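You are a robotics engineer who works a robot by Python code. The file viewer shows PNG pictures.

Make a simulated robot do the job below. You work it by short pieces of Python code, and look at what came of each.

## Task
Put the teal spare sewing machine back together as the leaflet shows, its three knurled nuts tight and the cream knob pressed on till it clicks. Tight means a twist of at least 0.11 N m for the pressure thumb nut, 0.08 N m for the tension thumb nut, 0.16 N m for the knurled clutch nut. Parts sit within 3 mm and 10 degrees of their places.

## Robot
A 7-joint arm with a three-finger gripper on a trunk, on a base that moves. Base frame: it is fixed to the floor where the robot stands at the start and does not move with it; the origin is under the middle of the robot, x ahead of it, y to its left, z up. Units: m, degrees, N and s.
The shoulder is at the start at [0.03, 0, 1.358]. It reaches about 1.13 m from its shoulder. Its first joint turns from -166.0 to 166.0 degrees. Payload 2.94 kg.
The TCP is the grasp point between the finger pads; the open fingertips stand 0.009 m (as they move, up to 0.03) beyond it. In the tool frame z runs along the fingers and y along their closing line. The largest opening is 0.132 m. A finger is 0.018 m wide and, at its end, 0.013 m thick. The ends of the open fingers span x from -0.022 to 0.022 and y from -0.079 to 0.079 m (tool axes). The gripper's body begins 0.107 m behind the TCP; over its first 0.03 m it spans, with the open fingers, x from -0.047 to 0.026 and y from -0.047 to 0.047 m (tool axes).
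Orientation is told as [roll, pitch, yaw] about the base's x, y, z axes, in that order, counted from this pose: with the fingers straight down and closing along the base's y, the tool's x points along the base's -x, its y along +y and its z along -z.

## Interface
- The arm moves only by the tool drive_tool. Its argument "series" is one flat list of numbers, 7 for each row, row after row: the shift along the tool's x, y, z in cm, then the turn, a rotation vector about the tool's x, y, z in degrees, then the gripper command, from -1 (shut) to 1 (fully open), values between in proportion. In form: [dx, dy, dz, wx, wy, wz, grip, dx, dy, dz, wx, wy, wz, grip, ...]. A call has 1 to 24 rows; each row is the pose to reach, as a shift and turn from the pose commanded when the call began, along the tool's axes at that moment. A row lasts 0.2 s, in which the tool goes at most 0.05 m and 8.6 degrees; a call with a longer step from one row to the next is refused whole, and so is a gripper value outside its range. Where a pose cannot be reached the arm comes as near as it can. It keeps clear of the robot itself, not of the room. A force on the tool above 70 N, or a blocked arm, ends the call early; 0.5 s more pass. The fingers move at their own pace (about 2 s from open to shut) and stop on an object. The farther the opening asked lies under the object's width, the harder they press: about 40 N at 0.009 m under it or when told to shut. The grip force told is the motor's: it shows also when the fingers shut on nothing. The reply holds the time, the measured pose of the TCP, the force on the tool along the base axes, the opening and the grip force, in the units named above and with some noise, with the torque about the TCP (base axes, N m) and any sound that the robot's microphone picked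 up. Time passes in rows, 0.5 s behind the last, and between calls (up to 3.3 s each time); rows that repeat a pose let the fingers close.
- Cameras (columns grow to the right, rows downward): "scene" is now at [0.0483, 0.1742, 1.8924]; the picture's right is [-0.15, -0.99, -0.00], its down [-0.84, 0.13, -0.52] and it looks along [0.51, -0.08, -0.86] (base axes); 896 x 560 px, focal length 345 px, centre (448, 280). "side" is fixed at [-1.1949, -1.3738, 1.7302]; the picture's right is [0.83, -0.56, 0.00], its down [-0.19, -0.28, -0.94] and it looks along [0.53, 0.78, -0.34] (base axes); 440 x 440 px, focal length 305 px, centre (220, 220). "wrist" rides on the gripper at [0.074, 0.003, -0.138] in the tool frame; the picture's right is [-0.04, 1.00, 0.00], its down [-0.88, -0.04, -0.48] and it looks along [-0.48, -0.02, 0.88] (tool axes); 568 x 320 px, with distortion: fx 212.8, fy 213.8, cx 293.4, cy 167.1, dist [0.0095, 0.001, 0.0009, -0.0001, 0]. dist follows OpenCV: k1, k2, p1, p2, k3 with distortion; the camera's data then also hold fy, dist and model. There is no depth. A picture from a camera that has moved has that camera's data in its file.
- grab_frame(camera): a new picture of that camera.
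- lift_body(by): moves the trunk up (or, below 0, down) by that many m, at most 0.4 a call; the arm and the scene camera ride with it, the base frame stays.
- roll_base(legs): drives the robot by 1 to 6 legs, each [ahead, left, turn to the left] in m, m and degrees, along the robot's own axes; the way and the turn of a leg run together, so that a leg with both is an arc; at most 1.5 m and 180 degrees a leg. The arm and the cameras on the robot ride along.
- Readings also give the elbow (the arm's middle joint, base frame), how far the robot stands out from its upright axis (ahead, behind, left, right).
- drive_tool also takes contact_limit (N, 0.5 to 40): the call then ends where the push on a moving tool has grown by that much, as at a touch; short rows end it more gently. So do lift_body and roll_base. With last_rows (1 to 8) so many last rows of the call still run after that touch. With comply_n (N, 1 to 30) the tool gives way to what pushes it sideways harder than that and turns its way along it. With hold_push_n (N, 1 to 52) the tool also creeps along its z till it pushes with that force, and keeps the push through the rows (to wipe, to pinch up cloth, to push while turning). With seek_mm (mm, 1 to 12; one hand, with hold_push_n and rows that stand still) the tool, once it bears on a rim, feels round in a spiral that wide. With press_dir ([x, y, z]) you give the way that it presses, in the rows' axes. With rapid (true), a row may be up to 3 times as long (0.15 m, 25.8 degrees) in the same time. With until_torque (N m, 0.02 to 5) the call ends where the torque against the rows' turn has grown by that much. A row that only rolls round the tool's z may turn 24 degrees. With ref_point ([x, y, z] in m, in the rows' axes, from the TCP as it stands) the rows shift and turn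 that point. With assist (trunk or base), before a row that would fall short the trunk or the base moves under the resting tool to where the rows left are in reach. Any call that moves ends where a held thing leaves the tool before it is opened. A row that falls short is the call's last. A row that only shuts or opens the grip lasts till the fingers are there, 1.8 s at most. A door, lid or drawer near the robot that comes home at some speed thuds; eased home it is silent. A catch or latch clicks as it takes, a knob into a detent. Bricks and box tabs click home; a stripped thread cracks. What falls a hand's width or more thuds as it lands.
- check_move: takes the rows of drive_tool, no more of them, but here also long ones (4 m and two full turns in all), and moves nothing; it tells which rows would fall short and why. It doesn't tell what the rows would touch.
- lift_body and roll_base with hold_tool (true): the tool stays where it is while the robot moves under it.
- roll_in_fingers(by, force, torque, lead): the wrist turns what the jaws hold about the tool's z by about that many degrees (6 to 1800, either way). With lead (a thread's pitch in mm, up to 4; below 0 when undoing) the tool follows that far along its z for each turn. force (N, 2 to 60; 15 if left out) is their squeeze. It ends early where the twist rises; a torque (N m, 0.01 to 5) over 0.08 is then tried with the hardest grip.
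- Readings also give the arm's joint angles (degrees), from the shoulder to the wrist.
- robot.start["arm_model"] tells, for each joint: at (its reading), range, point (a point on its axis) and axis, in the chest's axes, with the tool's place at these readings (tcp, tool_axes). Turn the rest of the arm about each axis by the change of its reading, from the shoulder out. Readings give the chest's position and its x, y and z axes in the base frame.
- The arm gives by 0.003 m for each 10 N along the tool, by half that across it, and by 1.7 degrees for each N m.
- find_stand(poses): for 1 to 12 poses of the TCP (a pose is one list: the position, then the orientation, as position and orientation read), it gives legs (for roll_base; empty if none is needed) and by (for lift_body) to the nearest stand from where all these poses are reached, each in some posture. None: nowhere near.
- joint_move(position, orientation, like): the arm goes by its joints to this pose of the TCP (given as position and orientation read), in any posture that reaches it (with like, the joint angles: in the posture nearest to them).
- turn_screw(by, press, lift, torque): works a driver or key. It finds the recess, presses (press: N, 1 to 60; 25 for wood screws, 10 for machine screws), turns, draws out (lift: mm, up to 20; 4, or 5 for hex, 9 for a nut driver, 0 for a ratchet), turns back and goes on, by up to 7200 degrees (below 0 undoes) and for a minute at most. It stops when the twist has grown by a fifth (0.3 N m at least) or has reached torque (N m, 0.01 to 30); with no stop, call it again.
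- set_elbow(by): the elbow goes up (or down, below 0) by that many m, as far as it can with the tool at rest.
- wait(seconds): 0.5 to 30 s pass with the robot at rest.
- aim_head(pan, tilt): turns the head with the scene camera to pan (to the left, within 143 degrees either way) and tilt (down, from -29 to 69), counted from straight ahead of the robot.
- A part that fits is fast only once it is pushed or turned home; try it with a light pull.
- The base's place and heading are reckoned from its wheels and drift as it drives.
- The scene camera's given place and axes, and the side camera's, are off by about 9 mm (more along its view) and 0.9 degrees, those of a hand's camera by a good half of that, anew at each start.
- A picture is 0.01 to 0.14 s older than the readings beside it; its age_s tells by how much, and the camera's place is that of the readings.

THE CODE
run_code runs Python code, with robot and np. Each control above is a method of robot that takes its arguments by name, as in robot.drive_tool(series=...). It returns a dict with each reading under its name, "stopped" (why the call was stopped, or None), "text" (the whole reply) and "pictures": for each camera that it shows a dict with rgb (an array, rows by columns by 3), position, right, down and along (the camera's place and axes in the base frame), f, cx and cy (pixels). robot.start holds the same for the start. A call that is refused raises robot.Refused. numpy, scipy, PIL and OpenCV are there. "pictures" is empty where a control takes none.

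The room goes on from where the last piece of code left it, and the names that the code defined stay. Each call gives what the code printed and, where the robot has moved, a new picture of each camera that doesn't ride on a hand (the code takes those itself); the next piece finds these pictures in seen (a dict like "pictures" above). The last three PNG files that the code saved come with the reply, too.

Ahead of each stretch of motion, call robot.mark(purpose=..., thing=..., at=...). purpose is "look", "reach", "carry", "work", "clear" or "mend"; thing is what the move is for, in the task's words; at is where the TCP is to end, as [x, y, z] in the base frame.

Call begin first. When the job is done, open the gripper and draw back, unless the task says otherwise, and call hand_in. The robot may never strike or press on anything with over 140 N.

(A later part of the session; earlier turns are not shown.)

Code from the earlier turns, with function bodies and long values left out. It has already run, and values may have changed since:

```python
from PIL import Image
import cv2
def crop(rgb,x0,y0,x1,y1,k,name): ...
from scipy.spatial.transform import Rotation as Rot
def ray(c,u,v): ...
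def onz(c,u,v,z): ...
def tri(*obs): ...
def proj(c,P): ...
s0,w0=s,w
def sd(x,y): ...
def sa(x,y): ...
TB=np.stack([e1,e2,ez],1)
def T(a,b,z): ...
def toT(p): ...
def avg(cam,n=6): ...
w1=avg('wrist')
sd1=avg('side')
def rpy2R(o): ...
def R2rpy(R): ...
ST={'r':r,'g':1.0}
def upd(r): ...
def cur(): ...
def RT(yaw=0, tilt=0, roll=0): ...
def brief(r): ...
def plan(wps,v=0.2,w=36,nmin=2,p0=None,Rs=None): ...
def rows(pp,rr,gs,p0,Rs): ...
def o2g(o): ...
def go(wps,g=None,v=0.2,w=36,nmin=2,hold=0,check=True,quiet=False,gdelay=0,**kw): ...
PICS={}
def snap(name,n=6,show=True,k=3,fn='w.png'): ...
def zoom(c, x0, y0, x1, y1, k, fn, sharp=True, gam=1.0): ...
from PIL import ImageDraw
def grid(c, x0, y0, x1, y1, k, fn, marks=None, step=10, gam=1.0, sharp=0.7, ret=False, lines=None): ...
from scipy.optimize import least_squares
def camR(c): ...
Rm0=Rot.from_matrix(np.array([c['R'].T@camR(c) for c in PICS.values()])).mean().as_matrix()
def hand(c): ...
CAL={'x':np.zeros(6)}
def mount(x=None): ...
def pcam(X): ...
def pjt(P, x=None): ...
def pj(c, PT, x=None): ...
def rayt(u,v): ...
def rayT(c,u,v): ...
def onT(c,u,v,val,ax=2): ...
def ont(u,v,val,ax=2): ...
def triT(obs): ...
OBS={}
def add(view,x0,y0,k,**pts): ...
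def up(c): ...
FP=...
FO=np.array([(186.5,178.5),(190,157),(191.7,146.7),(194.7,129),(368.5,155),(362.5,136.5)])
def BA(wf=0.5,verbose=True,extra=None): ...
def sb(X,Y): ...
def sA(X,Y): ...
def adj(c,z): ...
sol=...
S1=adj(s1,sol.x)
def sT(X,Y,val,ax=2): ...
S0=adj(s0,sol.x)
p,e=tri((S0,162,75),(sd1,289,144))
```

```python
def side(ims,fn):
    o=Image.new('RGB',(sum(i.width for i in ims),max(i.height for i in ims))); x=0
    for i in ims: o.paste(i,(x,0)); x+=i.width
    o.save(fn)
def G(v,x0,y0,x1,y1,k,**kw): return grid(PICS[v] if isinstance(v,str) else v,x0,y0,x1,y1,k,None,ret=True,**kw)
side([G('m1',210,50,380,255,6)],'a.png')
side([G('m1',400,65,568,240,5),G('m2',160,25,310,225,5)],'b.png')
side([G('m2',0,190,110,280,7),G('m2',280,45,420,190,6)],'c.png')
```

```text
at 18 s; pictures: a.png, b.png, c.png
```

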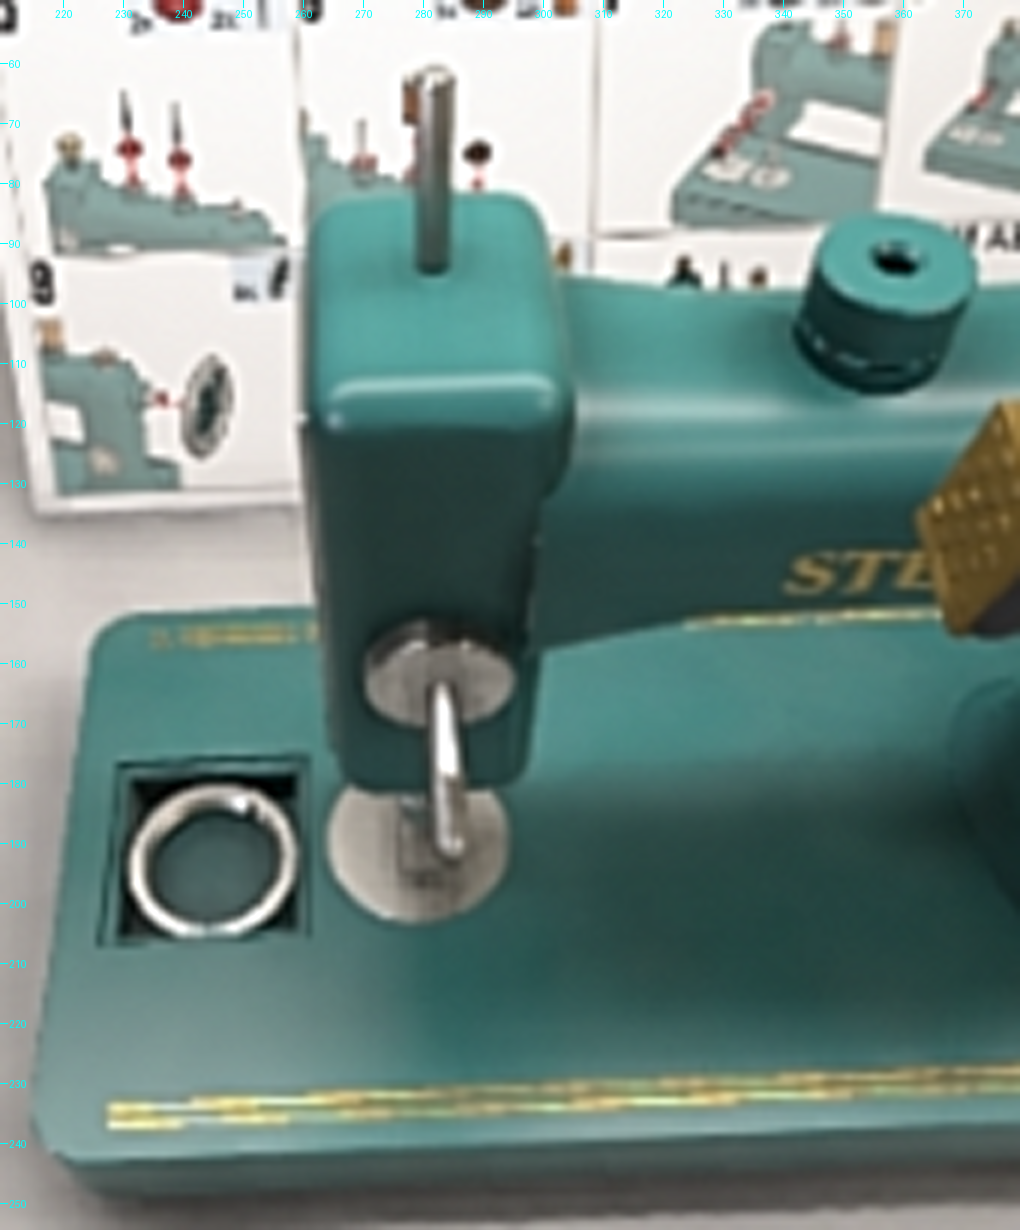

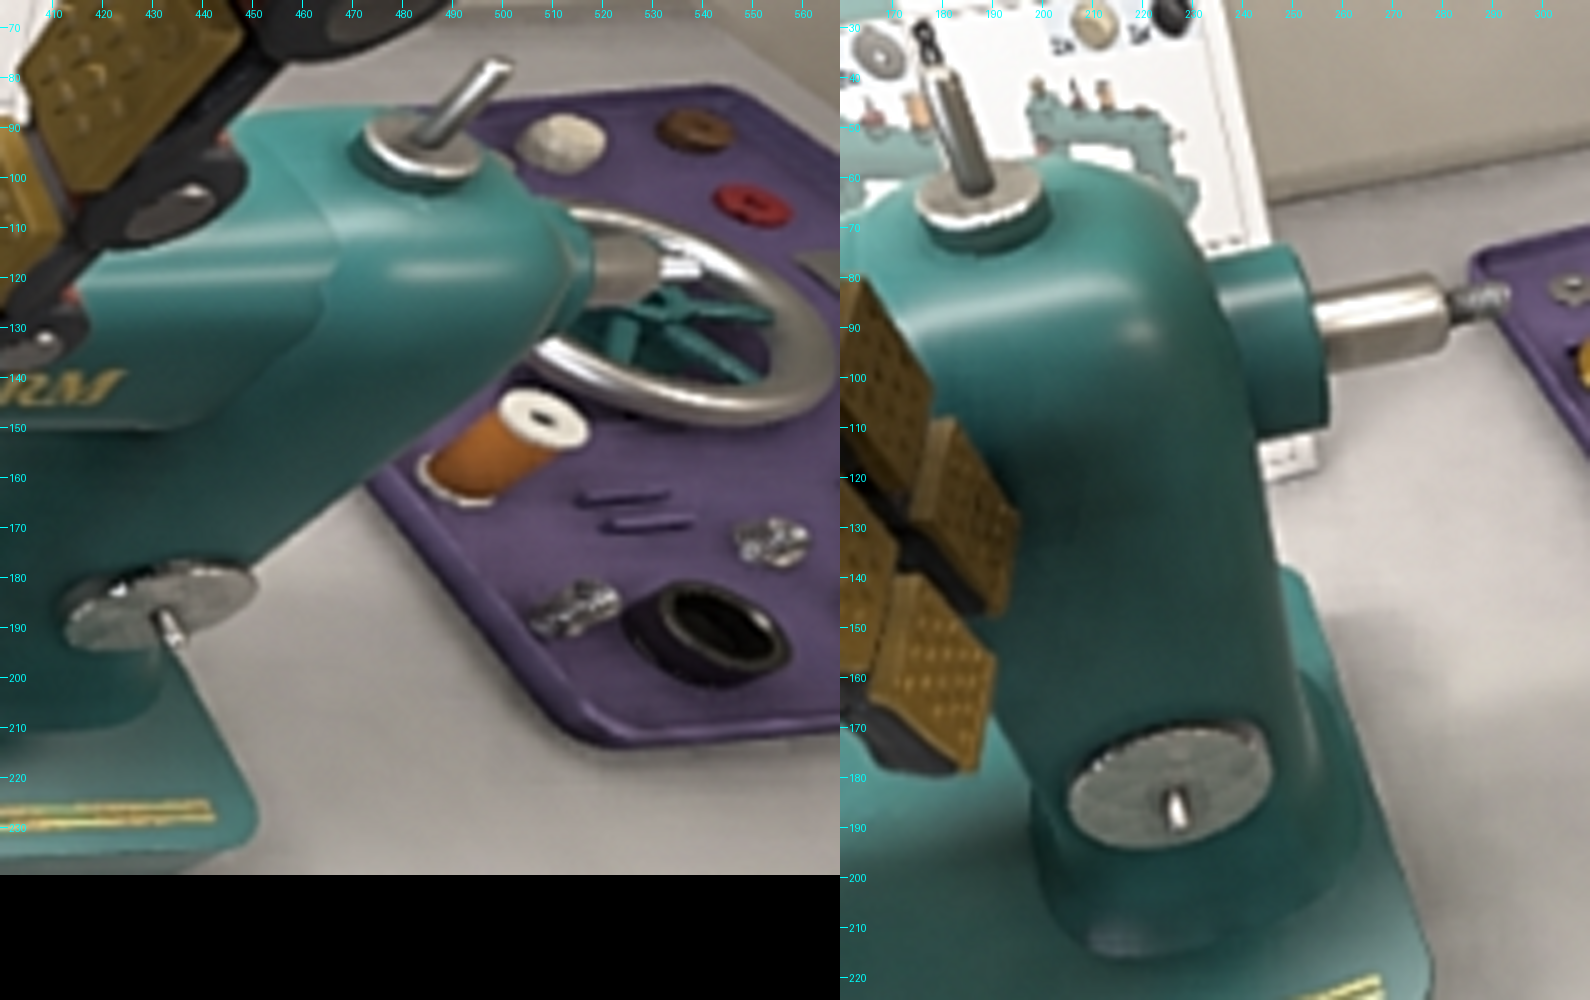

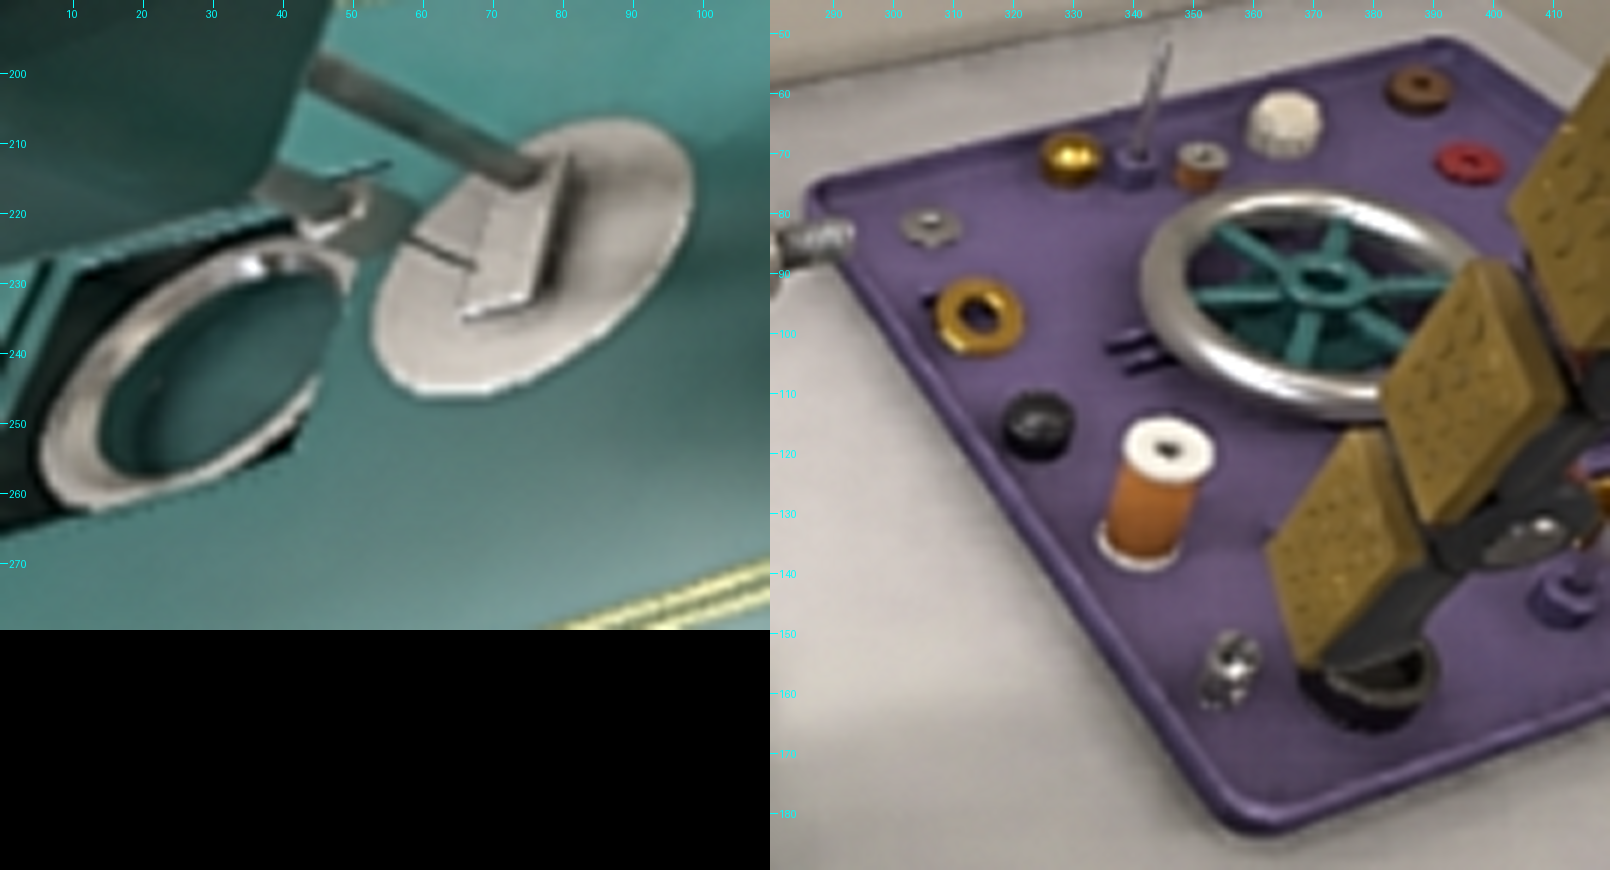

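```python
add('m1',400,65,5,wtop=(499,66),wbase=(424,141),ktip=(178,643),kbase=(162,613),gR1=(210,806),gR2=(215,818),spool=(543,418),brown=(704,127),feltF=(753,204),hub=(659,300),cup=(724,626))
add('m1',210,50,6,nplate=(418,845))
add('tray1',120,50,5,cup=(380,1158),bob=(771,233))
add('w1',125,0,7,bob=(626,36))
add('m2',160,25,5,wtop=(97,68),wbase=(140,187),ktip=(340,822),kbase=(334,797),gR1=(540,980),gR2=(545,991))
add('m2',0,190,7,nplate=(533,257))
add('m2',280,45,6,discF=(161,225),brown=(650,82),feltF=(701,160),bob=(433,156),hub=(554,276),spool=(398,450),washer=(210,313))
x,PT_=BA(0); x,PT_=BA(1); CAL['x']=x
for n in ['wtop','wbase','ktip','kbase','gR1','gR2','nplate','cup','spool','hub','bob','brown','feltF','discF','washer']:
    print(n,PT_[n],{v:tuple((pj(PICS[v],PT_[n])[0]-OBS[n][v]).round(1).tolist()) for v in OBS[n]})
def m1(X,Y): return (210+X/6-.5,50+Y/6-.5)
zb=PT_['gR1'][2]
for n,a in dict(gL1=(107,1109),gL2=(107,1124),FL=(116,763),FR=(310,758),NL=(98,945),NR=(312,935),iFL=(131,776),iFR=(298,771),race=(213,860)).items(): print(n,onT(PICS['m1'],*m1(*a),zb))
for n,a in dict(bar=(436,78),barb=(432,263),boss1=(896,259)).items(): print(n,onT(PICS['m1'],*m1(*a),PT_['wbase'][0],0))
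```

```text
mm [ 6.8078 -1.5188 -0.812 ] deg [-0.2723 -0.2775 -0.4201] sd [1.248  1.0054 1.3435] [0.0566 0.0807 0.0373]
leafL 29 rms [0.1202 0.2765] mean [0.0177 0.1866]
leafR 33 rms [0.3857 0.276 ] mean [-0.1059 -0.1552]
m1 12 rms [0.7689 0.5627] mean [-0.0332 -0.2395]
m2 14 rms [0.2469 0.4018] mean [-0.1165  0.2532]
tray1 19 rms [0.5972 0.1903] mean [ 0.3094 -0.061 ]
w1 15 rms [0.2167 0.1882] mean [-0.1315  0.0127]
fing [ -2.309    2.9631  -1.9772   2.5361  -2.105    3.8091  -1.8246   2.617  -10.2178   4.359   -9.24     3.0383]
mm [7.5891 1.4614 2.7966] deg [-0.2465 -0.2877 -0.3509] sd [0.4872 0.4499 0.825 ] [0.0543 0.0698 0.033 ]
leafL 29 rms [0.1352 0.2419] mean [0.0242 0.1477]
leafR 33 rms [0.3571 0.2526] mean [-0.0906 -0.095 ]
m1 12 rms [0.8471 0.7536] mean [-0.1746 -0.5464]
m2 14 rms [0.2552 0.5725] mean [-0.106  0.467]
tray1 19 rms [0.6141 0.2274] mean [ 0.3078 -0.0882]
w1 15 rms [0.1866 0.2296] mean [-0.0783 -0.058 ]
fing [-0.0648  0.1196  0.1836 -0.5305  0.0195  0.6624  0.2203 -0.6752 -5.1505  1.1205 -4.536  -0.3493]
wtop [0.6718 0.3194 1.0276] {'m1': (0.1, -1.6), 'm2': (-0.0, 0.4)}
wbase [0.6717 0.3192 1.0095] {'m1': (0.0, -0.5), 'm2': (-0.0, 0.3)}
ktip [0.6226 0.3182 0.8854] {'m1': (0.0, -0.9), 'm2': (0.0, 0.4)}
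kbase [0.6304 0.3185 0.8849] {'m1': (-0.0, 0.1), 'm2': (-0.0, -0.1)}
gR1 [0.5991 0.2807 0.8191] {'m1': (0.0, -0.4), 'm2': (0.0, 0.3)}
gR2 [0.5961 0.2802 0.8183] {'m1': (0.0, -0.7), 'm2': (0.0, 0.4)}
nplate [0.668  0.5246 0.8186] {'m1': (0.0, -0.7), 'm2': (0.0, 0.3)}
cup [0.6604 0.0598 0.8005] {'m1': (-0.0, -0.1), 'tray1': (0.0, 0.1)}
spool [0.7334 0.0938 0.8267] {'tray1': (0.0, -0.1), 'leafR': (0.1, -0.0), 'm1': (0.2, 0.0), 'm2': (-0.5, 0.3)}
hub [ 0.8109 -0.018   0.8083] {'w1': (-0.1, -0.5), 'tray1': (1.3, 0.0), 'leafR': (0.1, 0.2), 'm1': (-2.9, -1.4), 'm2': (-0.0, 1.1)}
bob [ 0.9136 -0.0304  0.7953] {'tray1': (1.1, -0.1), 'w1': (-0.2, -0.1), 'm2': (-0.2, 0.8)}
brown [ 0.9355 -0.1524  0.7949] {'w1': (-0.1, -0.3), 'tray1': (1.4, -0.1), 'leafR': (-0.2, 0.4), 'm1': (-0.1, -0.3), 'm2': (0.1, 0.8)}
feltF [ 0.8835 -0.1427  0.7888] {'w1': (-0.1, -0.3), 'tray1': (1.5, -0.0), 'leafR': (-0.3, 0.2), 'm1': (0.6, -0.0), 'm2': (-0.3, 0.8)}
discF [0.9171 0.0923 0.788 ] {'tray1': (0.2, -0.8), 'leafR': (-0.9, 0.1), 'leafL': (0.6, 0.5), 'm2': (-0.7, 0.0)}
washer [0.8521 0.097  0.7898] {'leafR': (-0.4, -0.4), 'leafL': (0.3, 0.0), 'm2': (0.1, 0.9)}
gL1 [0.5965 0.6063 0.8191]
gL2 [0.5929 0.606  0.8191]
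FL [0.6965 0.6136 0.8191]
FR [0.696  0.5556 0.8191]
NL [0.6398 0.6131 0.8191]
NR [0.6405 0.5549 0.8191]
iFL [0.6919 0.6087 0.8191]
iFR [0.6917 0.5592 0.8191]
race [0.6638 0.583  0.8191]
bar [0.6717 0.5239 1.0488]
barb [0.6717 0.5239 1.0167]
boss1 [0.6717 0.447  1.0145]
at 18 s; pictures: none, as the robot has not moved
```

```python
for k,c in PICS.items():
    p,R=hand(c); print(k,(c['tcp']-p)*1e3,Rot.from_matrix(c['R']@R.T).as_rotvec(degrees=True))
r=upd(robot.wait(seconds=0.5)); q=avg('wrist',6); print(hand(q)[0]-hand(PICS['m2'])[0],Rot.from_matrix(hand(q)[1]@hand(PICS['m2'])[1].T).as_rotvec(degrees=True),np.array(r['position'])-PICS['m2']['tcp'])
a=cv2.cvtColor(q['rgb'],cv2.COLOR_RGB2GRAY).astype(np.float32);b=cv2.cvtColor(PICS['m2']['rgb'],cv2.COLOR_RGB2GRAY).astype(np.float32)
print(cv2.phaseCorrelate(a[:130],b[:130]))
print(r['text'])
```

```text
w0 [ 1.5416 -2.1143  2.0871] [ 0.0336 -0.0426 -0.0423]
w1 [ 0.4321 -1.3353  0.6757] [-0.0175 -0.0541  0.0369]
tray1 [-1.0665 -1.913   1.1071] [0.1528 0.0413 0.0084]
leafR [ 0.6043 -0.173   0.3425] [-0.067   0.0308  0.0478]
leafL [-1.4085 -1.1263  1.6515] [-0.0598  0.0226 -0.0906]
m1 [-0.6931 -0.3393  1.8224] [-0.0903 -0.126   0.0017]
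m2 [-0.177   1.3778  1.2393] [0.0182 0.0094 0.0575]
[-0.0009  0.0012 -0.0011] [-0.0839  0.0652 -0.0399] [0.0002 0.     0.0003]
((-0.7712736676779173, 0.5813161000511258), 0.9609049636150093)
time: 18.6
position: [0.652, 0.036, 0.9803]
orientation: [0.1, -9.5, -36.2]
contact_force: [0.2, 0.1, 0.2]
mean force: [-0.19, -0.2, 0.35]
ft_torque: [0.01, 0.01, -0.02]
opening: 0.1318
grasp_force: 0.1
joint angles: [-11.7, -6.5, 28.2, 107.5, -9.9, 44.7, 54.7]
elbow: [0.2758, -0.01, 1.4761]
trunk travel left (down, up): [-0.123, 0.417]
robot x, y, heading: [0.15, -0.0316, -0.1]
stands out: [0.568, 0.282, 0.276, 0.27]
chest position: [0.1535, -0.0287, 1.059]
chest axes: [[1.0, 0.0005, -0.0032], [-0.0005, 1.0, -0.0014], [0.0032, 0.0014, 1.0]]
head pan, tilt: [-8.9, 58.6]
at 19 s; pictures: scene, side
```

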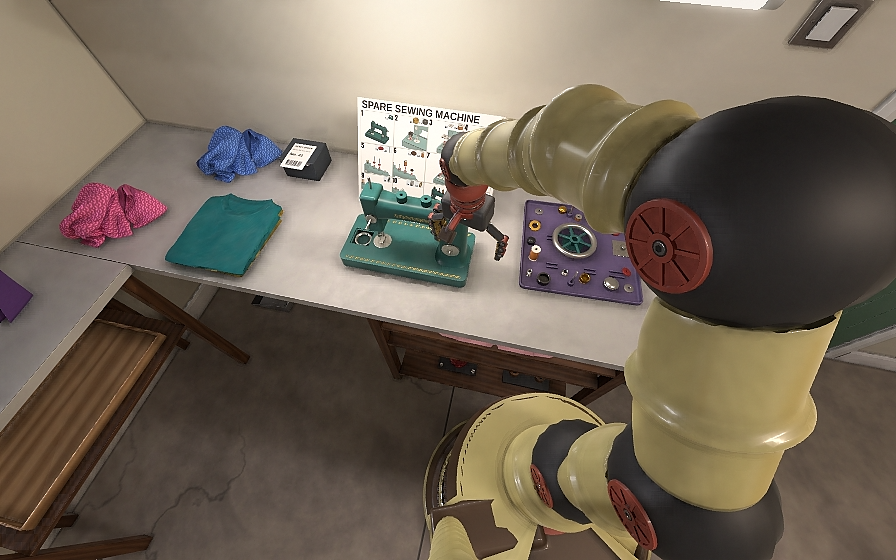

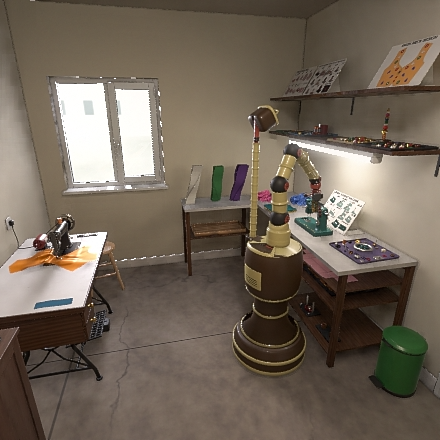

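```python
q['tcp'],q['R']=cur(); q['open']=ST['r']['opening']; PICS['m2b']=q
def flow(c1,c2,uv,win=15):
    A=cv2.cvtColor(up(c1),cv2.COLOR_RGB2GRAY);B=cv2.cvtColor(up(c2),cv2.COLOR_RGB2GRAY)
    p2,_,_=cv2.calcOpticalFlowPyrLK(A,B,np.float32(uv)[:,None],None,winSize=(win,win),maxLevel=1); return p2[:,0]-uv
ns=['wbase','ktip','gR1','nplate','spool','hub','brown','washer']
uv=np.array([OBS[n]['m2'] for n in ns]); P=np.array([PT_[n] for n in ns])
print(np.c_[flow(PICS['m2'],q,uv),pj(q,P)-pj(PICS['m2'],P)].round(2))
r=upd(robot.wait(seconds=1.0)); q2=avg('wrist',6); print(hand(q2)[0]-hand(q)[0],np.array(r['position'])-q['tcp'],r['orientation'])
print(np.c_[flow(q,q2,uv),pj(q2,P)-pj(q,P)].round(2))
print([robot.grab_frame(camera='wrist')['pictures']['wrist']['age_s'] for i in range(5)])
```

```text
[[ 0.49  0.36  0.39 -2.39]
 [-0.12  0.18  0.13 -1.62]
 [-0.13  0.19  0.04 -1.35]
 [-0.68  0.16 -0.3  -1.36]
 [-0.24  0.56 -0.07 -0.92]
 [-0.22  0.7  -0.16 -0.71]
 [-0.52  0.86 -0.22 -0.5 ]
 [-0.17  0.21 -0.1  -0.74]]
[0.0001 0.0001 0.    ] [0.     0.0001 0.    ] [-0.1, -9.5, -36.3]
[[ 0.06 -0.01  0.17  0.01]
 [ 0.05  0.04  0.09  0.02]
 [-0.17  0.13  0.07  0.03]
 [-0.02  0.08  0.04 -0.  ]
 [ 0.02  0.02  0.06  0.04]
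 [ 0.06  0.03  0.05  0.04]
 [ 0.07 -0.03  0.04  0.05]
 [ 0.04 -0.02  0.05  0.03]]
[0.051, 0.051, 0.051, 0.051, 0.051]
at 20 s; pictures: scene, side
```

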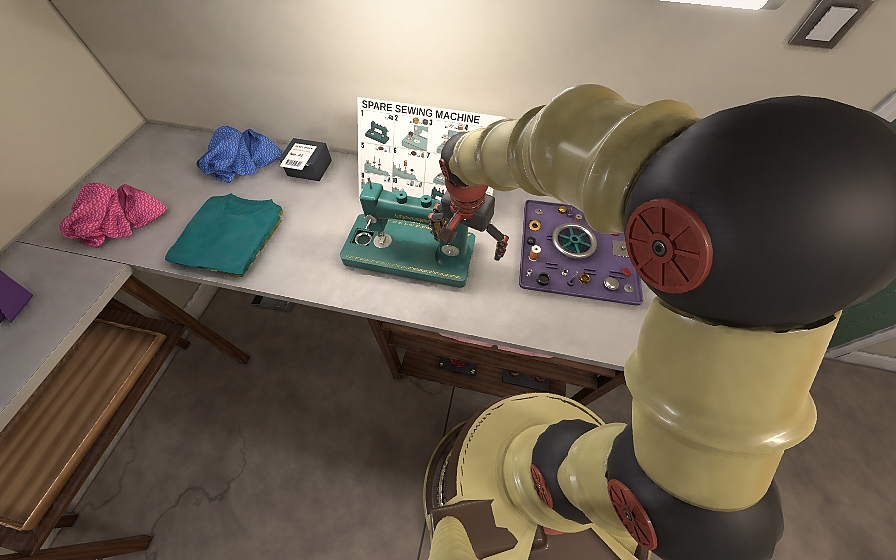

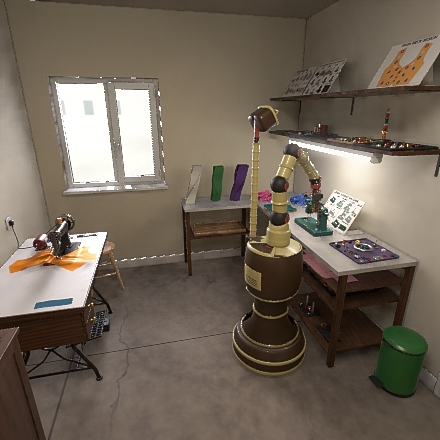

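```python
q2['tcp'],q2['R']=cur(); q2['open']=ST['r']['opening']
for c in (q,q2): print(c['R'].T@(c['position']-c['tcp']),Rot.from_matrix(c['R'].T@camR(c)@Rm0.T).as_rotvec(degrees=True))
# move the m2 observations over to the settled picture
ns=[n for n in OBS if 'm2' in OBS[n]]; uv=np.array([OBS[n]['m2'] for n in ns]); fl=flow(PICS['m2'],q2,uv)
for n,a,b in zip(ns,uv,fl): OBS[n]['m2']=tuple(a+b)
PICS['m2']=q2; PICS.pop('m2b')
tm0=np.mean([hand(c)[1].T@(c['position']-c['tcp']) for c in (q,q2)],0); print(tm0)
for k,c in PICS.items():
    c['p']=c['tcp'].copy(); c['Rh']=camR(c)@Rm0.T; c['sig']=1.0 if k!='m2' else 0.25; c['dv']=np.zeros(6)
def hand(c,dv=None):
    dv=c['dv'] if dv is None else dv
    return c['p']+dv[:3],Rot.from_rotvec(dv[3:]).as_matrix()@c['Rh']
def pj(c,PT,x=None,dv=None):
    p,R=hand(c,dv); return pjt((np.atleast_2d(PT)@TB.T-p)@R,x)
OBS['hub'].pop('m1')
from scipy.sparse import lil_matrix
FIN=[]  # further finger observations
def BA(wf=1,skip=(),apply=False,verbose=True):
    O={n:{v:a for v,a in OBS[n].items() if v not in skip} for n in OBS}
    names=[n for n in O if len(O[n])>1]; P0=np.array([triT(O[n]) for n in names])
    views=sorted({v for n in names for v in O[n]}); nv=len(views)
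    idx={v:[i for i,n in enumerate(names) if v in O[n]] for v in views}
    uv={v:np.array([O[names[i]][v] for i in idx[v]]) for v in views}
    def fp(y): 
        F=FP.copy(); F[:,2]+=y[0]; F[:,0]+=y[1]*np.array([-1,1,-1,1,-1,1]); F[:,1]+=y[2]*np.sign(F[:,1]); return F
    def f(z):
        x=z[:6];y=z[6:9];D=z[9:9+6*nv].reshape(-1,6);P=z[9+6*nv:].reshape(-1,3)
        rr=[((pj(PICS[v],P[idx[v]],x,D[j])-uv[v])/0.3).ravel() for j,v in enumerate(views)]
        rr+=[np.r_[D[j,:3]/0.0008,D[j,3:]/0.0015]/PICS[v]['sig'] for j,v in enumerate(views)]
        rr+=[(wf*(pjt(fp(y),x)-FO)/0.5).ravel(),x[:3]/0.004,x[3:]/0.01,y/np.array([0.0015,0.001,0.0005])]
        return np.concatenate(rr)
    sol=least_squares(f,np.r_[CAL['x'],np.zeros(3+6*nv),P0.ravel()],loss='soft_l1',x_scale=1e-3,max_nfev=60)
    z=sol.x;x=z[:6];y=z[6:9];D=z[9:9+6*nv].reshape(-1,6);P=z[9+6*nv:].reshape(-1,3); C=np.linalg.inv(sol.jac.T@sol.jac)
    print('mm',x[:3]*1e3,'deg',np.degrees(x[3:]),'sd',np.sqrt(np.diag(C))[:3]*1e3,np.degrees(np.sqrt(np.diag(C))[3:6]),'y',y*1e3)
    for j,v in enumerate(views):
        e=pj(PICS[v],P[idx[v]],x,D[j])-uv[v]
        if verbose: print(v,len(e),'rms',np.sqrt((e**2).mean(0)).round(2),'dv',(D[j,:3]*1e3).round(1),np.degrees(D[j,3:]).round(2))
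        if apply: PICS[v]['dv']=D[j]
    print('fing',(pjt(fp(y),x)-FO).ravel().round(1))
    if apply: CAL['x']=x
    return dict(zip(names,P))
PT_=BA(0);PT_=BA(1,apply=True)
```

```text
[ 0.0748  0.0025 -0.1356] [0.0297 0.0845 0.0773]
[ 0.0747  0.0019 -0.1356] [-0.1763  0.0806 -0.0291]
[ 0.075   0.0023 -0.1355]
mm [ 3.1295 -0.0306 -1.5146] deg [-0.4118 -0.1864 -0.3709] sd [2.3751 1.8417 3.3724] [0.1388 0.1656 0.0967] y [-0.  0.  0.]
leafL 29 rms [0.02 0.13] dv [-0.1  0.2 -0.3] [-0.01  0.   -0.02]
leafR 33 rms [0.03 0.12] dv [-0.3 -0.5  0.1] [0.05 0.03 0.01]
m1 11 rms [0.14 0.33] dv [0.2 0.2 0.6] [-0.01 -0.02  0.  ]
m2 14 rms [0.1  0.23] dv [ 0.  0. -0.] [-0. -0.  0.]
tray1 19 rms [0.05 0.12] dv [-0.  -0.1  0.2] [-0.   -0.02 -0.03]
w1 15 rms [0.16 0.14] dv [0.1 0.  0. ] [-0.    0.    0.01]
fing [-2.2  5.3 -1.9  4.4 -2.   5.5 -1.7  3.9 -7.1  5.9 -6.4  4.1]
mm [4.5137 3.444  2.3033] deg [-0.4172 -0.148  -0.2788] sd [0.8417 0.5    1.8715] [0.1348 0.1585 0.0893] y [-0.9134  0.6695  0.3973]
leafL 29 rms [0.02 0.13] dv [ 0.1  0.1 -0.2] [-0.02  0.   -0.  ]
leafR 33 rms [0.03 0.11] dv [-0.3 -0.5  0.2] [0.04 0.03 0.02]
m1 11 rms [0.15 0.32] dv [ 1.2 -0.1  0.9] [ 0.   -0.03  0.01]
m2 14 rms [0.11 0.23] dv [-0.1  0.  -0.1] [-0.  0.  0.]
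tray1 19 rms [0.05 0.12] dv [ 0.4 -0.2  0.2] [-0.   -0.03 -0.05]
w1 15 rms [0.16 0.14] dv [0.4 0.  0.3] [ 0.01 -0.02  0.  ]
fing [-0.   0.1 -0.   0.6  0.1 -0.   0.1 -0.3 -0.5  0.1  0.2 -0.3]
at 20 s; pictures: none, as the robot has not moved
```

```python
from scipy.ndimage import map_coordinates
def snap(name,n=8,show=True,k=3,fn='w.png'):
    c=avg('wrist',n); c['tcp'],c['R']=cur(); c['open']=ST['r']['opening']; PICS[name]=c
    c['p']=c['tcp'].copy(); c['Rh']=camR(c)@Rm0.T; c['sig']=0.4; c['dv']=np.zeros(6)
    d=(np.array(c['position'])-c['Rh']@tm0-c['tcp'])*1e3
    print('snap',name,'cam-tcp mm',d.round(1))
    if show: Image.fromarray(up(c)).resize((568*k,320*k),Image.LANCZOS).save(fn)
    return c
def basis(n):
    n=np.asarray(n,float); n=n/np.linalg.norm(n); a=np.cross(n,[0,1,0]) if abs(n[1])<0.9 else np.cross([1,0,0],n)
    if abs(n[2])>0.7: a=np.array([1.,0,0])-n*n[0]
    a/=np.linalg.norm(a); return a,np.cross(n,a)
def circ(C,r,n=(0,0,1),a0=0,a1=360,m=48):
    a,b=basis(n); t=np.radians(np.linspace(a0,a1,m)); return np.asarray(C)+r*(np.outer(np.cos(t),a)+np.outer(np.sin(t),b))
def PJ(v,tool=False):
    c=PICS[v]; return (lambda P:pjt(P)) if tool else (lambda P:pj(c,P))
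def edges(v,f,Pts,rng=1.8):
    c=PICS[v]
    if 'flt' not in c: c['flt']=(up(c).astype(np.float32)/255)**1.0
    uv=f(Pts); t=np.gradient(uv,axis=0); nn=np.c_[t[:,1],-t[:,0]]; nn/=np.linalg.norm(nn,axis=1)[:,None]
    s=np.arange(-rng-.5,rng+.51,0.1); Q=uv[:,None]+s[None,:,None]*nn[:,None]
    I=np.stack([map_coordinates(c['flt'][...,k],[Q[...,1],Q[...,0]],order=3,mode='nearest') for k in range(3)],-1)
    g=np.linalg.norm(I[:,10:]-I[:,:-10],axis=-1); s=s[5:-5]; j=g.argmax(1); ok=(j>0)&(j<len(s)-1)
    return uv+s[j][:,None]*nn,nn,np.clip(g.max(1)/0.06,0,1)*ok
def fit(model,p0,free,rng=(2.0,1.3,1.0),prior=None,tool=False,verbose=True):
    # model(p)-> list of (view, points)
    p=dict(p0)
    for rg in rng:
        E=[edges(v,PJ(v,tool),P,rg) for v,P in model(p)]
        def f(z):
            q=dict(p); q.update(zip(free,z))
            rr=[w*((PJ(v,tool)(P)-e)*n).sum(1)/0.3 for (v,P),(e,n,w) in zip(model(q),E)]
            rr.append(np.array([(q[k]-p0[k])/(prior or {}).get(k,0.02) for k in free]))
            return np.concatenate(rr)
        s=least_squares(f,[p[k] for k in free],loss='cauchy',x_scale=1e-3); p.update(zip(free,s.x))
    if verbose: print({k:round(float(a),4) for k,a in p.items()},'rms px',round(0.3*float(np.sqrt(np.mean(s.fun**2))),2))
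    return p
def ov(v,curves,k=10,pad=10,tool=False,dots=True,gam=0.8,box=None):
    f=PJ(v,tool); L=[f(P) for P in curves]; A=np.vstack(L); x0,y0=A.min(0)-pad; x1,y1=A.max(0)+pad
    if box: x0,y0,x1,y1=box
    return G(v,x0,y0,x1,y1,k,marks=A if dots else None,lines=None if dots else L,gam=gam)
def showfit(model,p,fn,k=10,pad=10,tool=False,ret=False,gam=0.8):
    M=model(p); vs=list(dict.fromkeys(v for v,_ in M)); ims=[ov(v,[P for u,P in M if u==v],k,pad,tool,gam=gam) for v in vs]
    if ret: return ims
    side(ims,fn)
for n in ['wtop','wbase','ktip','kbase','gR1','gR2','nplate','cup','spool','hub','bob','brown','feltF','discF','discN','washer','black','plFL','plNL','feltN','pinF','rA1','rB4']: print(n,PT_[n])
zb=PT_['gR1'][2]
for n,a in dict(gL1=(107,1109),gL2=(107,1124),FL=(116,763),FR=(310,758),NL=(98,945),NR=(312,935),iFL=(131,776),iFR=(298,771),race=(213,860)).items(): print(n,onT(PICS['m1'],*m1(*a),zb))
for n,a in dict(bar=(436,78),barb=(432,263),boss1=(896,259),headL=(305,330),headR=(570,330)).items(): print(n,onT(PICS['m1'],*m1(*a),PT_['wbase'][0],0))
cupm=lambda p:[(v,circ([p['a'],p['b'],p['z']],r_)) for v in ('tray1','m1') for r_ in (p['ro'],p['ri'])]
cup=fit(cupm,dict(a=PT_['cup'][0],b=PT_['cup'][1],z=PT_['cup'][2],ro=0.019,ri=0.015),['a','b','z','ro','ri'])
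racem=lambda p:[('m1',circ([p['a'],p['b'],p['z']],p['ro'])),('m2',circ([p['a'],p['b'],p['z']],p['ro'],a0=-10,a1=170))]
race=fit(racem,dict(a=0.671,b=0.586,z=0.806,ro=0.0245),['a','b','z','ro'],rng=(3,2,1.3))
side(showfit(cupm,cup,None,ret=True,k=8)+showfit(racem,race,None,ret=True,k=8),'a.png')
```

```text
wtop [0.6731 0.3213 1.0273]
wbase [0.6733 0.3209 1.0092]
ktip [0.6239 0.3208 0.8858]
kbase [0.6317 0.321  0.8852]
gR1 [0.6002 0.2838 0.82  ]
gR2 [0.5971 0.2834 0.8191]
nplate [0.6689 0.5267 0.8201]
cup [0.6623 0.0604 0.7983]
spool [0.7358 0.0947 0.8241]
hub [ 0.8134 -0.0166  0.8059]
bob [ 0.9164 -0.0293  0.7928]
brown [ 0.9383 -0.1513  0.7918]
feltF [ 0.886  -0.1416  0.7858]
discF [0.919  0.0926 0.7856]
discN [ 0.6899 -0.1731  0.7877]
washer [0.8519 0.1013 0.7914]
black [0.7887 0.1107 0.7988]
plFL [ 0.8531 -0.1329  0.785 ]
plNL [ 0.7959 -0.1349  0.7857]
feltN [ 0.7407 -0.1677  0.7911]
pinF [ 0.9243 -0.0021  0.843 ]
rA1 [ 0.7272 -0.0505  0.7854]
rB4 [ 0.7208 -0.1625  0.7874]
gL1 [0.5988 0.6084 0.82  ]
gL2 [0.5952 0.6081 0.82  ]
FL [0.6988 0.6156 0.82  ]
FR [0.6981 0.5576 0.82  ]
NL [0.6421 0.6152 0.82  ]
NR [0.6427 0.5569 0.82  ]
iFL [0.6942 0.6107 0.82  ]
iFR [0.6939 0.5612 0.82  ]
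race [0.6661 0.5851 0.82  ]
bar [0.6733 0.5252 1.05  ]
barb [0.6733 0.5253 1.018 ]
boss1 [0.6733 0.4488 1.0155]
headL [0.6733 0.5469 1.0049]
headR [0.6733 0.5013 1.0029]
{'a': 0.6627, 'b': 0.0605, 'z': 0.7981, 'ro': 0.0178, 'ri': 0.0142} rms px 0.4
{'a': 0.6709, 'b': 0.5864, 'z': 0.8108, 'ro': 0.0241} rms px 0.18
at 20 s; pictures: a.png
```

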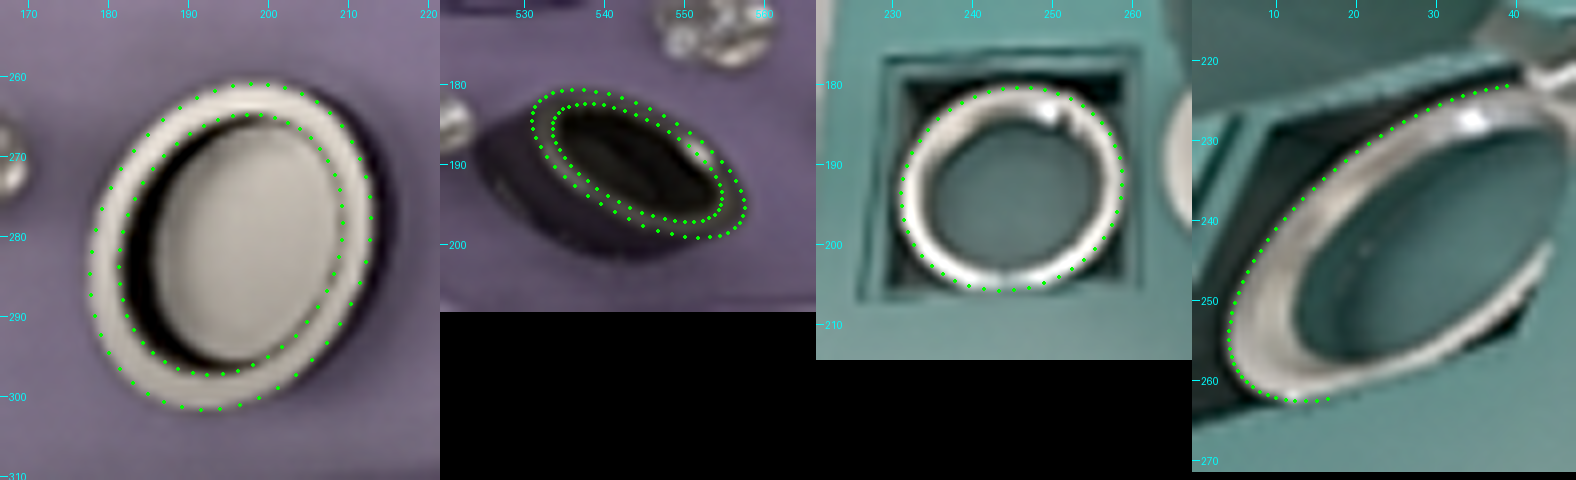

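```python
def box(x0,x1,y0,y1,z):
    return np.array([[x0,y0,z],[x1,y0,z],[x1,y1,z],[x0,y1,z],[x0,y0,z]])
def scn(c,p,R,k=9):
    L=[proj(c,p+B@R.T) for B in [box(-.047,.026,-.047,.047,-.107),box(-.047,.026,-.047,.047,-.137),box(-.047,.026,-.047,.047,-.17),box(-.022,.022,-.079,.079,.009),np.array([[0,0,0],[0,0,-.268]]),np.array([[0,0,-.138],[.079,.005,-.133]])]]
    A=np.vstack(L); x0,y0=A.min(0)-12; x1,y1=A.max(0)+12
    return G(c,x0,y0,x1,y1,k,lines=L,gam=0.6)
s2=adj(avg('scene'),sol.x)
side([scn(S1,w1['p'],w1['Rh'],7),scn(s2,*cur(),7)],'a.png')
```

```text
at 20 s; pictures: a.png
```

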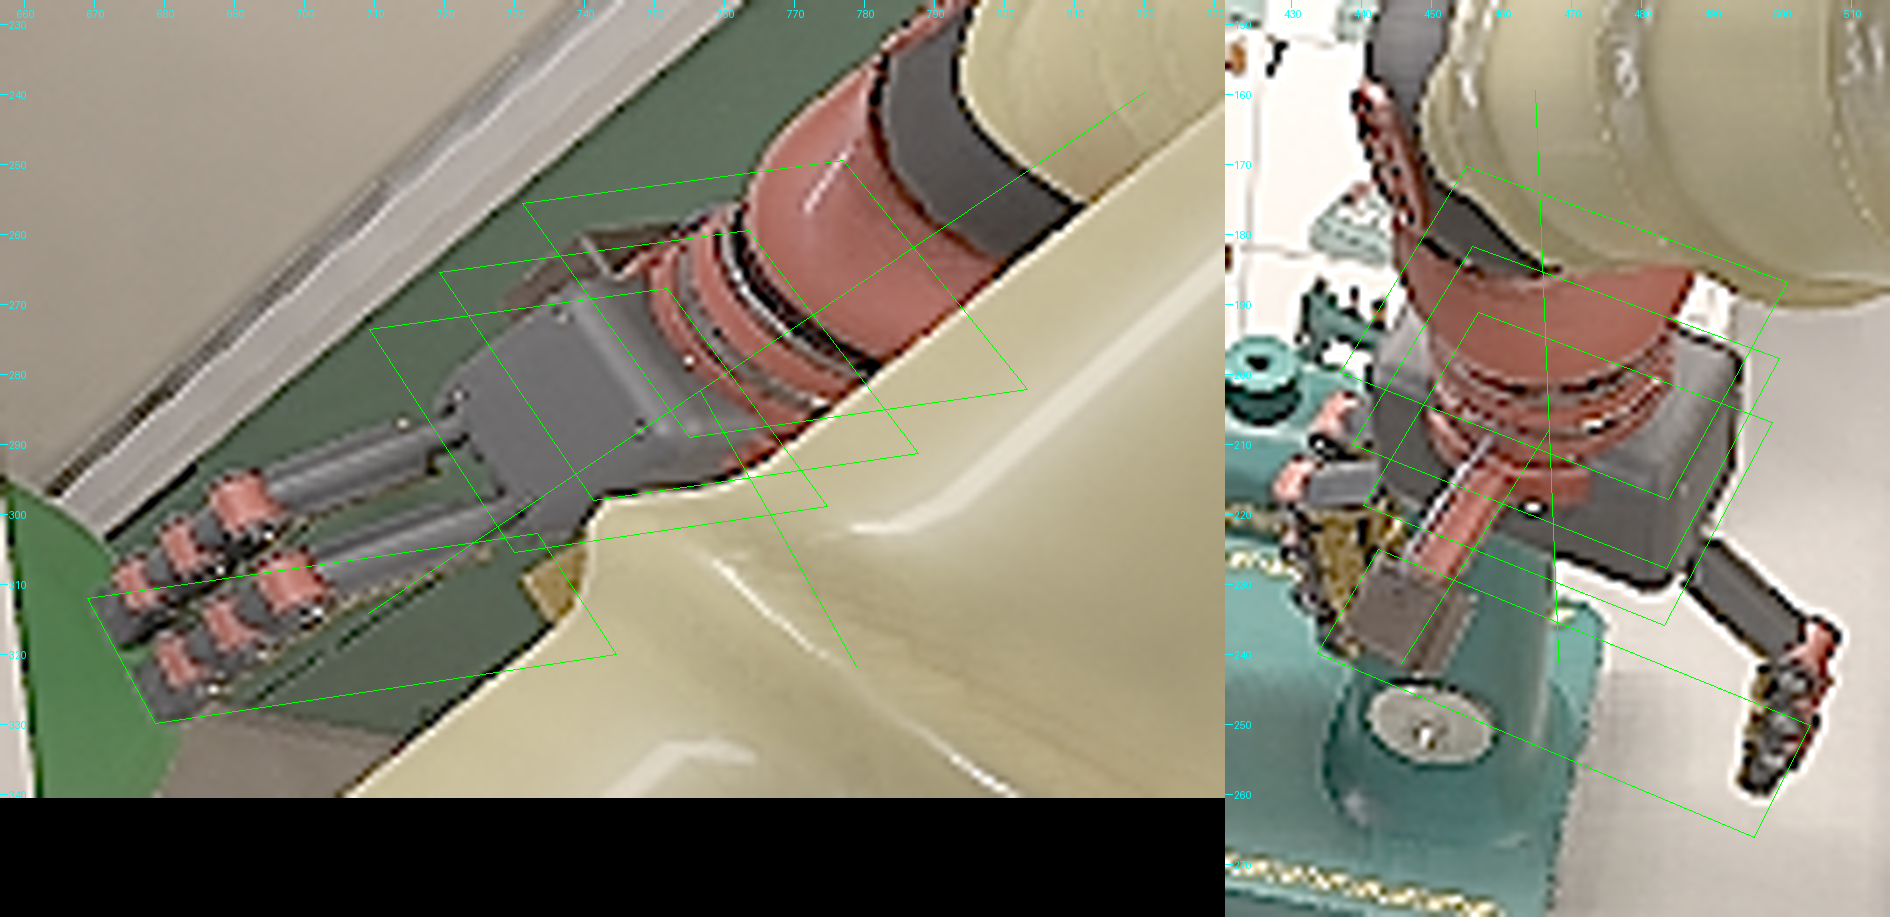

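```python
def t1(X,Y): return (120+X/5-.5,50+Y/5-.5)
def m1b(X,Y): return (400+X/5-.5,65+Y/5-.5)
def m2c(X,Y): return (280+(X-770)/6-.5,45+Y/6-.5)
def w1c(X,Y): return (125+X/7-.5,Y/7-.5)
print('springP top',triT({'tray1':t1(181,1105),'m1':m1b(598,598),'m2':m2c(1235,655)}),'bot',triT({'tray1':t1(226,1106),'m1':m1b(552,622),'m2':m2c(1222,695)}))
print('springT',triT({'tray1':t1(664,946),'m1':m1b(780,535)}))
print('rim NL',triT({'tray1':t1(58,1345),'m1':m1b(590,722),'m2':m2c(1248,812)}))
print('rim NR',triT({'tray1':t1(1648,1215),'w1':w1c(795,880),'m2':(1515/3-.5,388/3-.5)}))
for z in (0.790,0.793): print(z,'rim near cup',onT(PICS['tray1'],*t1(400,1325),z),onT(PICS['m1'],*m1b(750,728),z),onT(PICS['m2'],*m2c(1480,742),z))
print('pinN',triT({'tray1':t1(741,1105),'m2':(1288/3-.5,370/3-.5)}))
print('brass',triT({'tray1':t1(905,988),'w1':w1c(277,547)}))
def ortho(v,z,a0,a1,b0,b1,res=4,fn=None,gam=0.8):
    A,B=np.meshgrid(np.arange(a1,a0,-1e-3/res),np.arange(b1,b0,-1e-3/res),indexing='ij')
    uv=pj(PICS[v],np.c_[A.ravel(),B.ravel(),np.full(A.size,z)]).reshape(A.shape+(2,)).astype(np.float32)
    im=up(PICS[v]).astype(np.float32); im=np.clip(im+0.7*(im-cv2.GaussianBlur(im,(0,0),1.0)),0,255); im=255*(im/255)**gam
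    o=Image.fromarray(np.clip(cv2.remap(im,uv[...,0],uv[...,1],cv2.INTER_CUBIC),0,255).astype(np.uint8)); d=ImageDraw.Draw(o)
    for a in np.arange(np.ceil(a0*100),a1*100)/100: y=(a1-a)*1e3*res; d.line([0,y,8,y],fill='cyan'); d.text((10,y-5),'%d'%round(a*1e3),fill='cyan')
    for b in np.arange(np.ceil(b0*100),b1*100)/100: x_=(b1-b)*1e3*res; d.line([x_,0,x_,8],fill='cyan'); d.text((x_-8,9),'%d'%round(b*1e3),fill='cyan')
    if fn: o.save(fn)
    return o
ortho('tray1',0.786,0.61,0.98,-0.22,0.15,4,'a.png')
```

```text
springP top [0.6729 0.1011 0.8031] bot [0.6726 0.1002 0.7842]
springT [0.7014 0.003  0.792 ]
rim NL [0.6322 0.1203 0.7915]
rim NR [ 0.6455 -0.2011  0.7926]
0.79 rim near cup [0.6334 0.0549 0.79  ] [0.6292 0.0699 0.79  ] [0.6319 0.043  0.79  ]
0.793 rim near cup [0.6338 0.054  0.793 ] [0.6282 0.0738 0.793 ] [0.6307 0.0455 0.793 ]
pinN [ 0.6692 -0.0158  0.8446]
brass [ 0.6914 -0.0517  0.7964]
at 20 s; pictures: a.png
```

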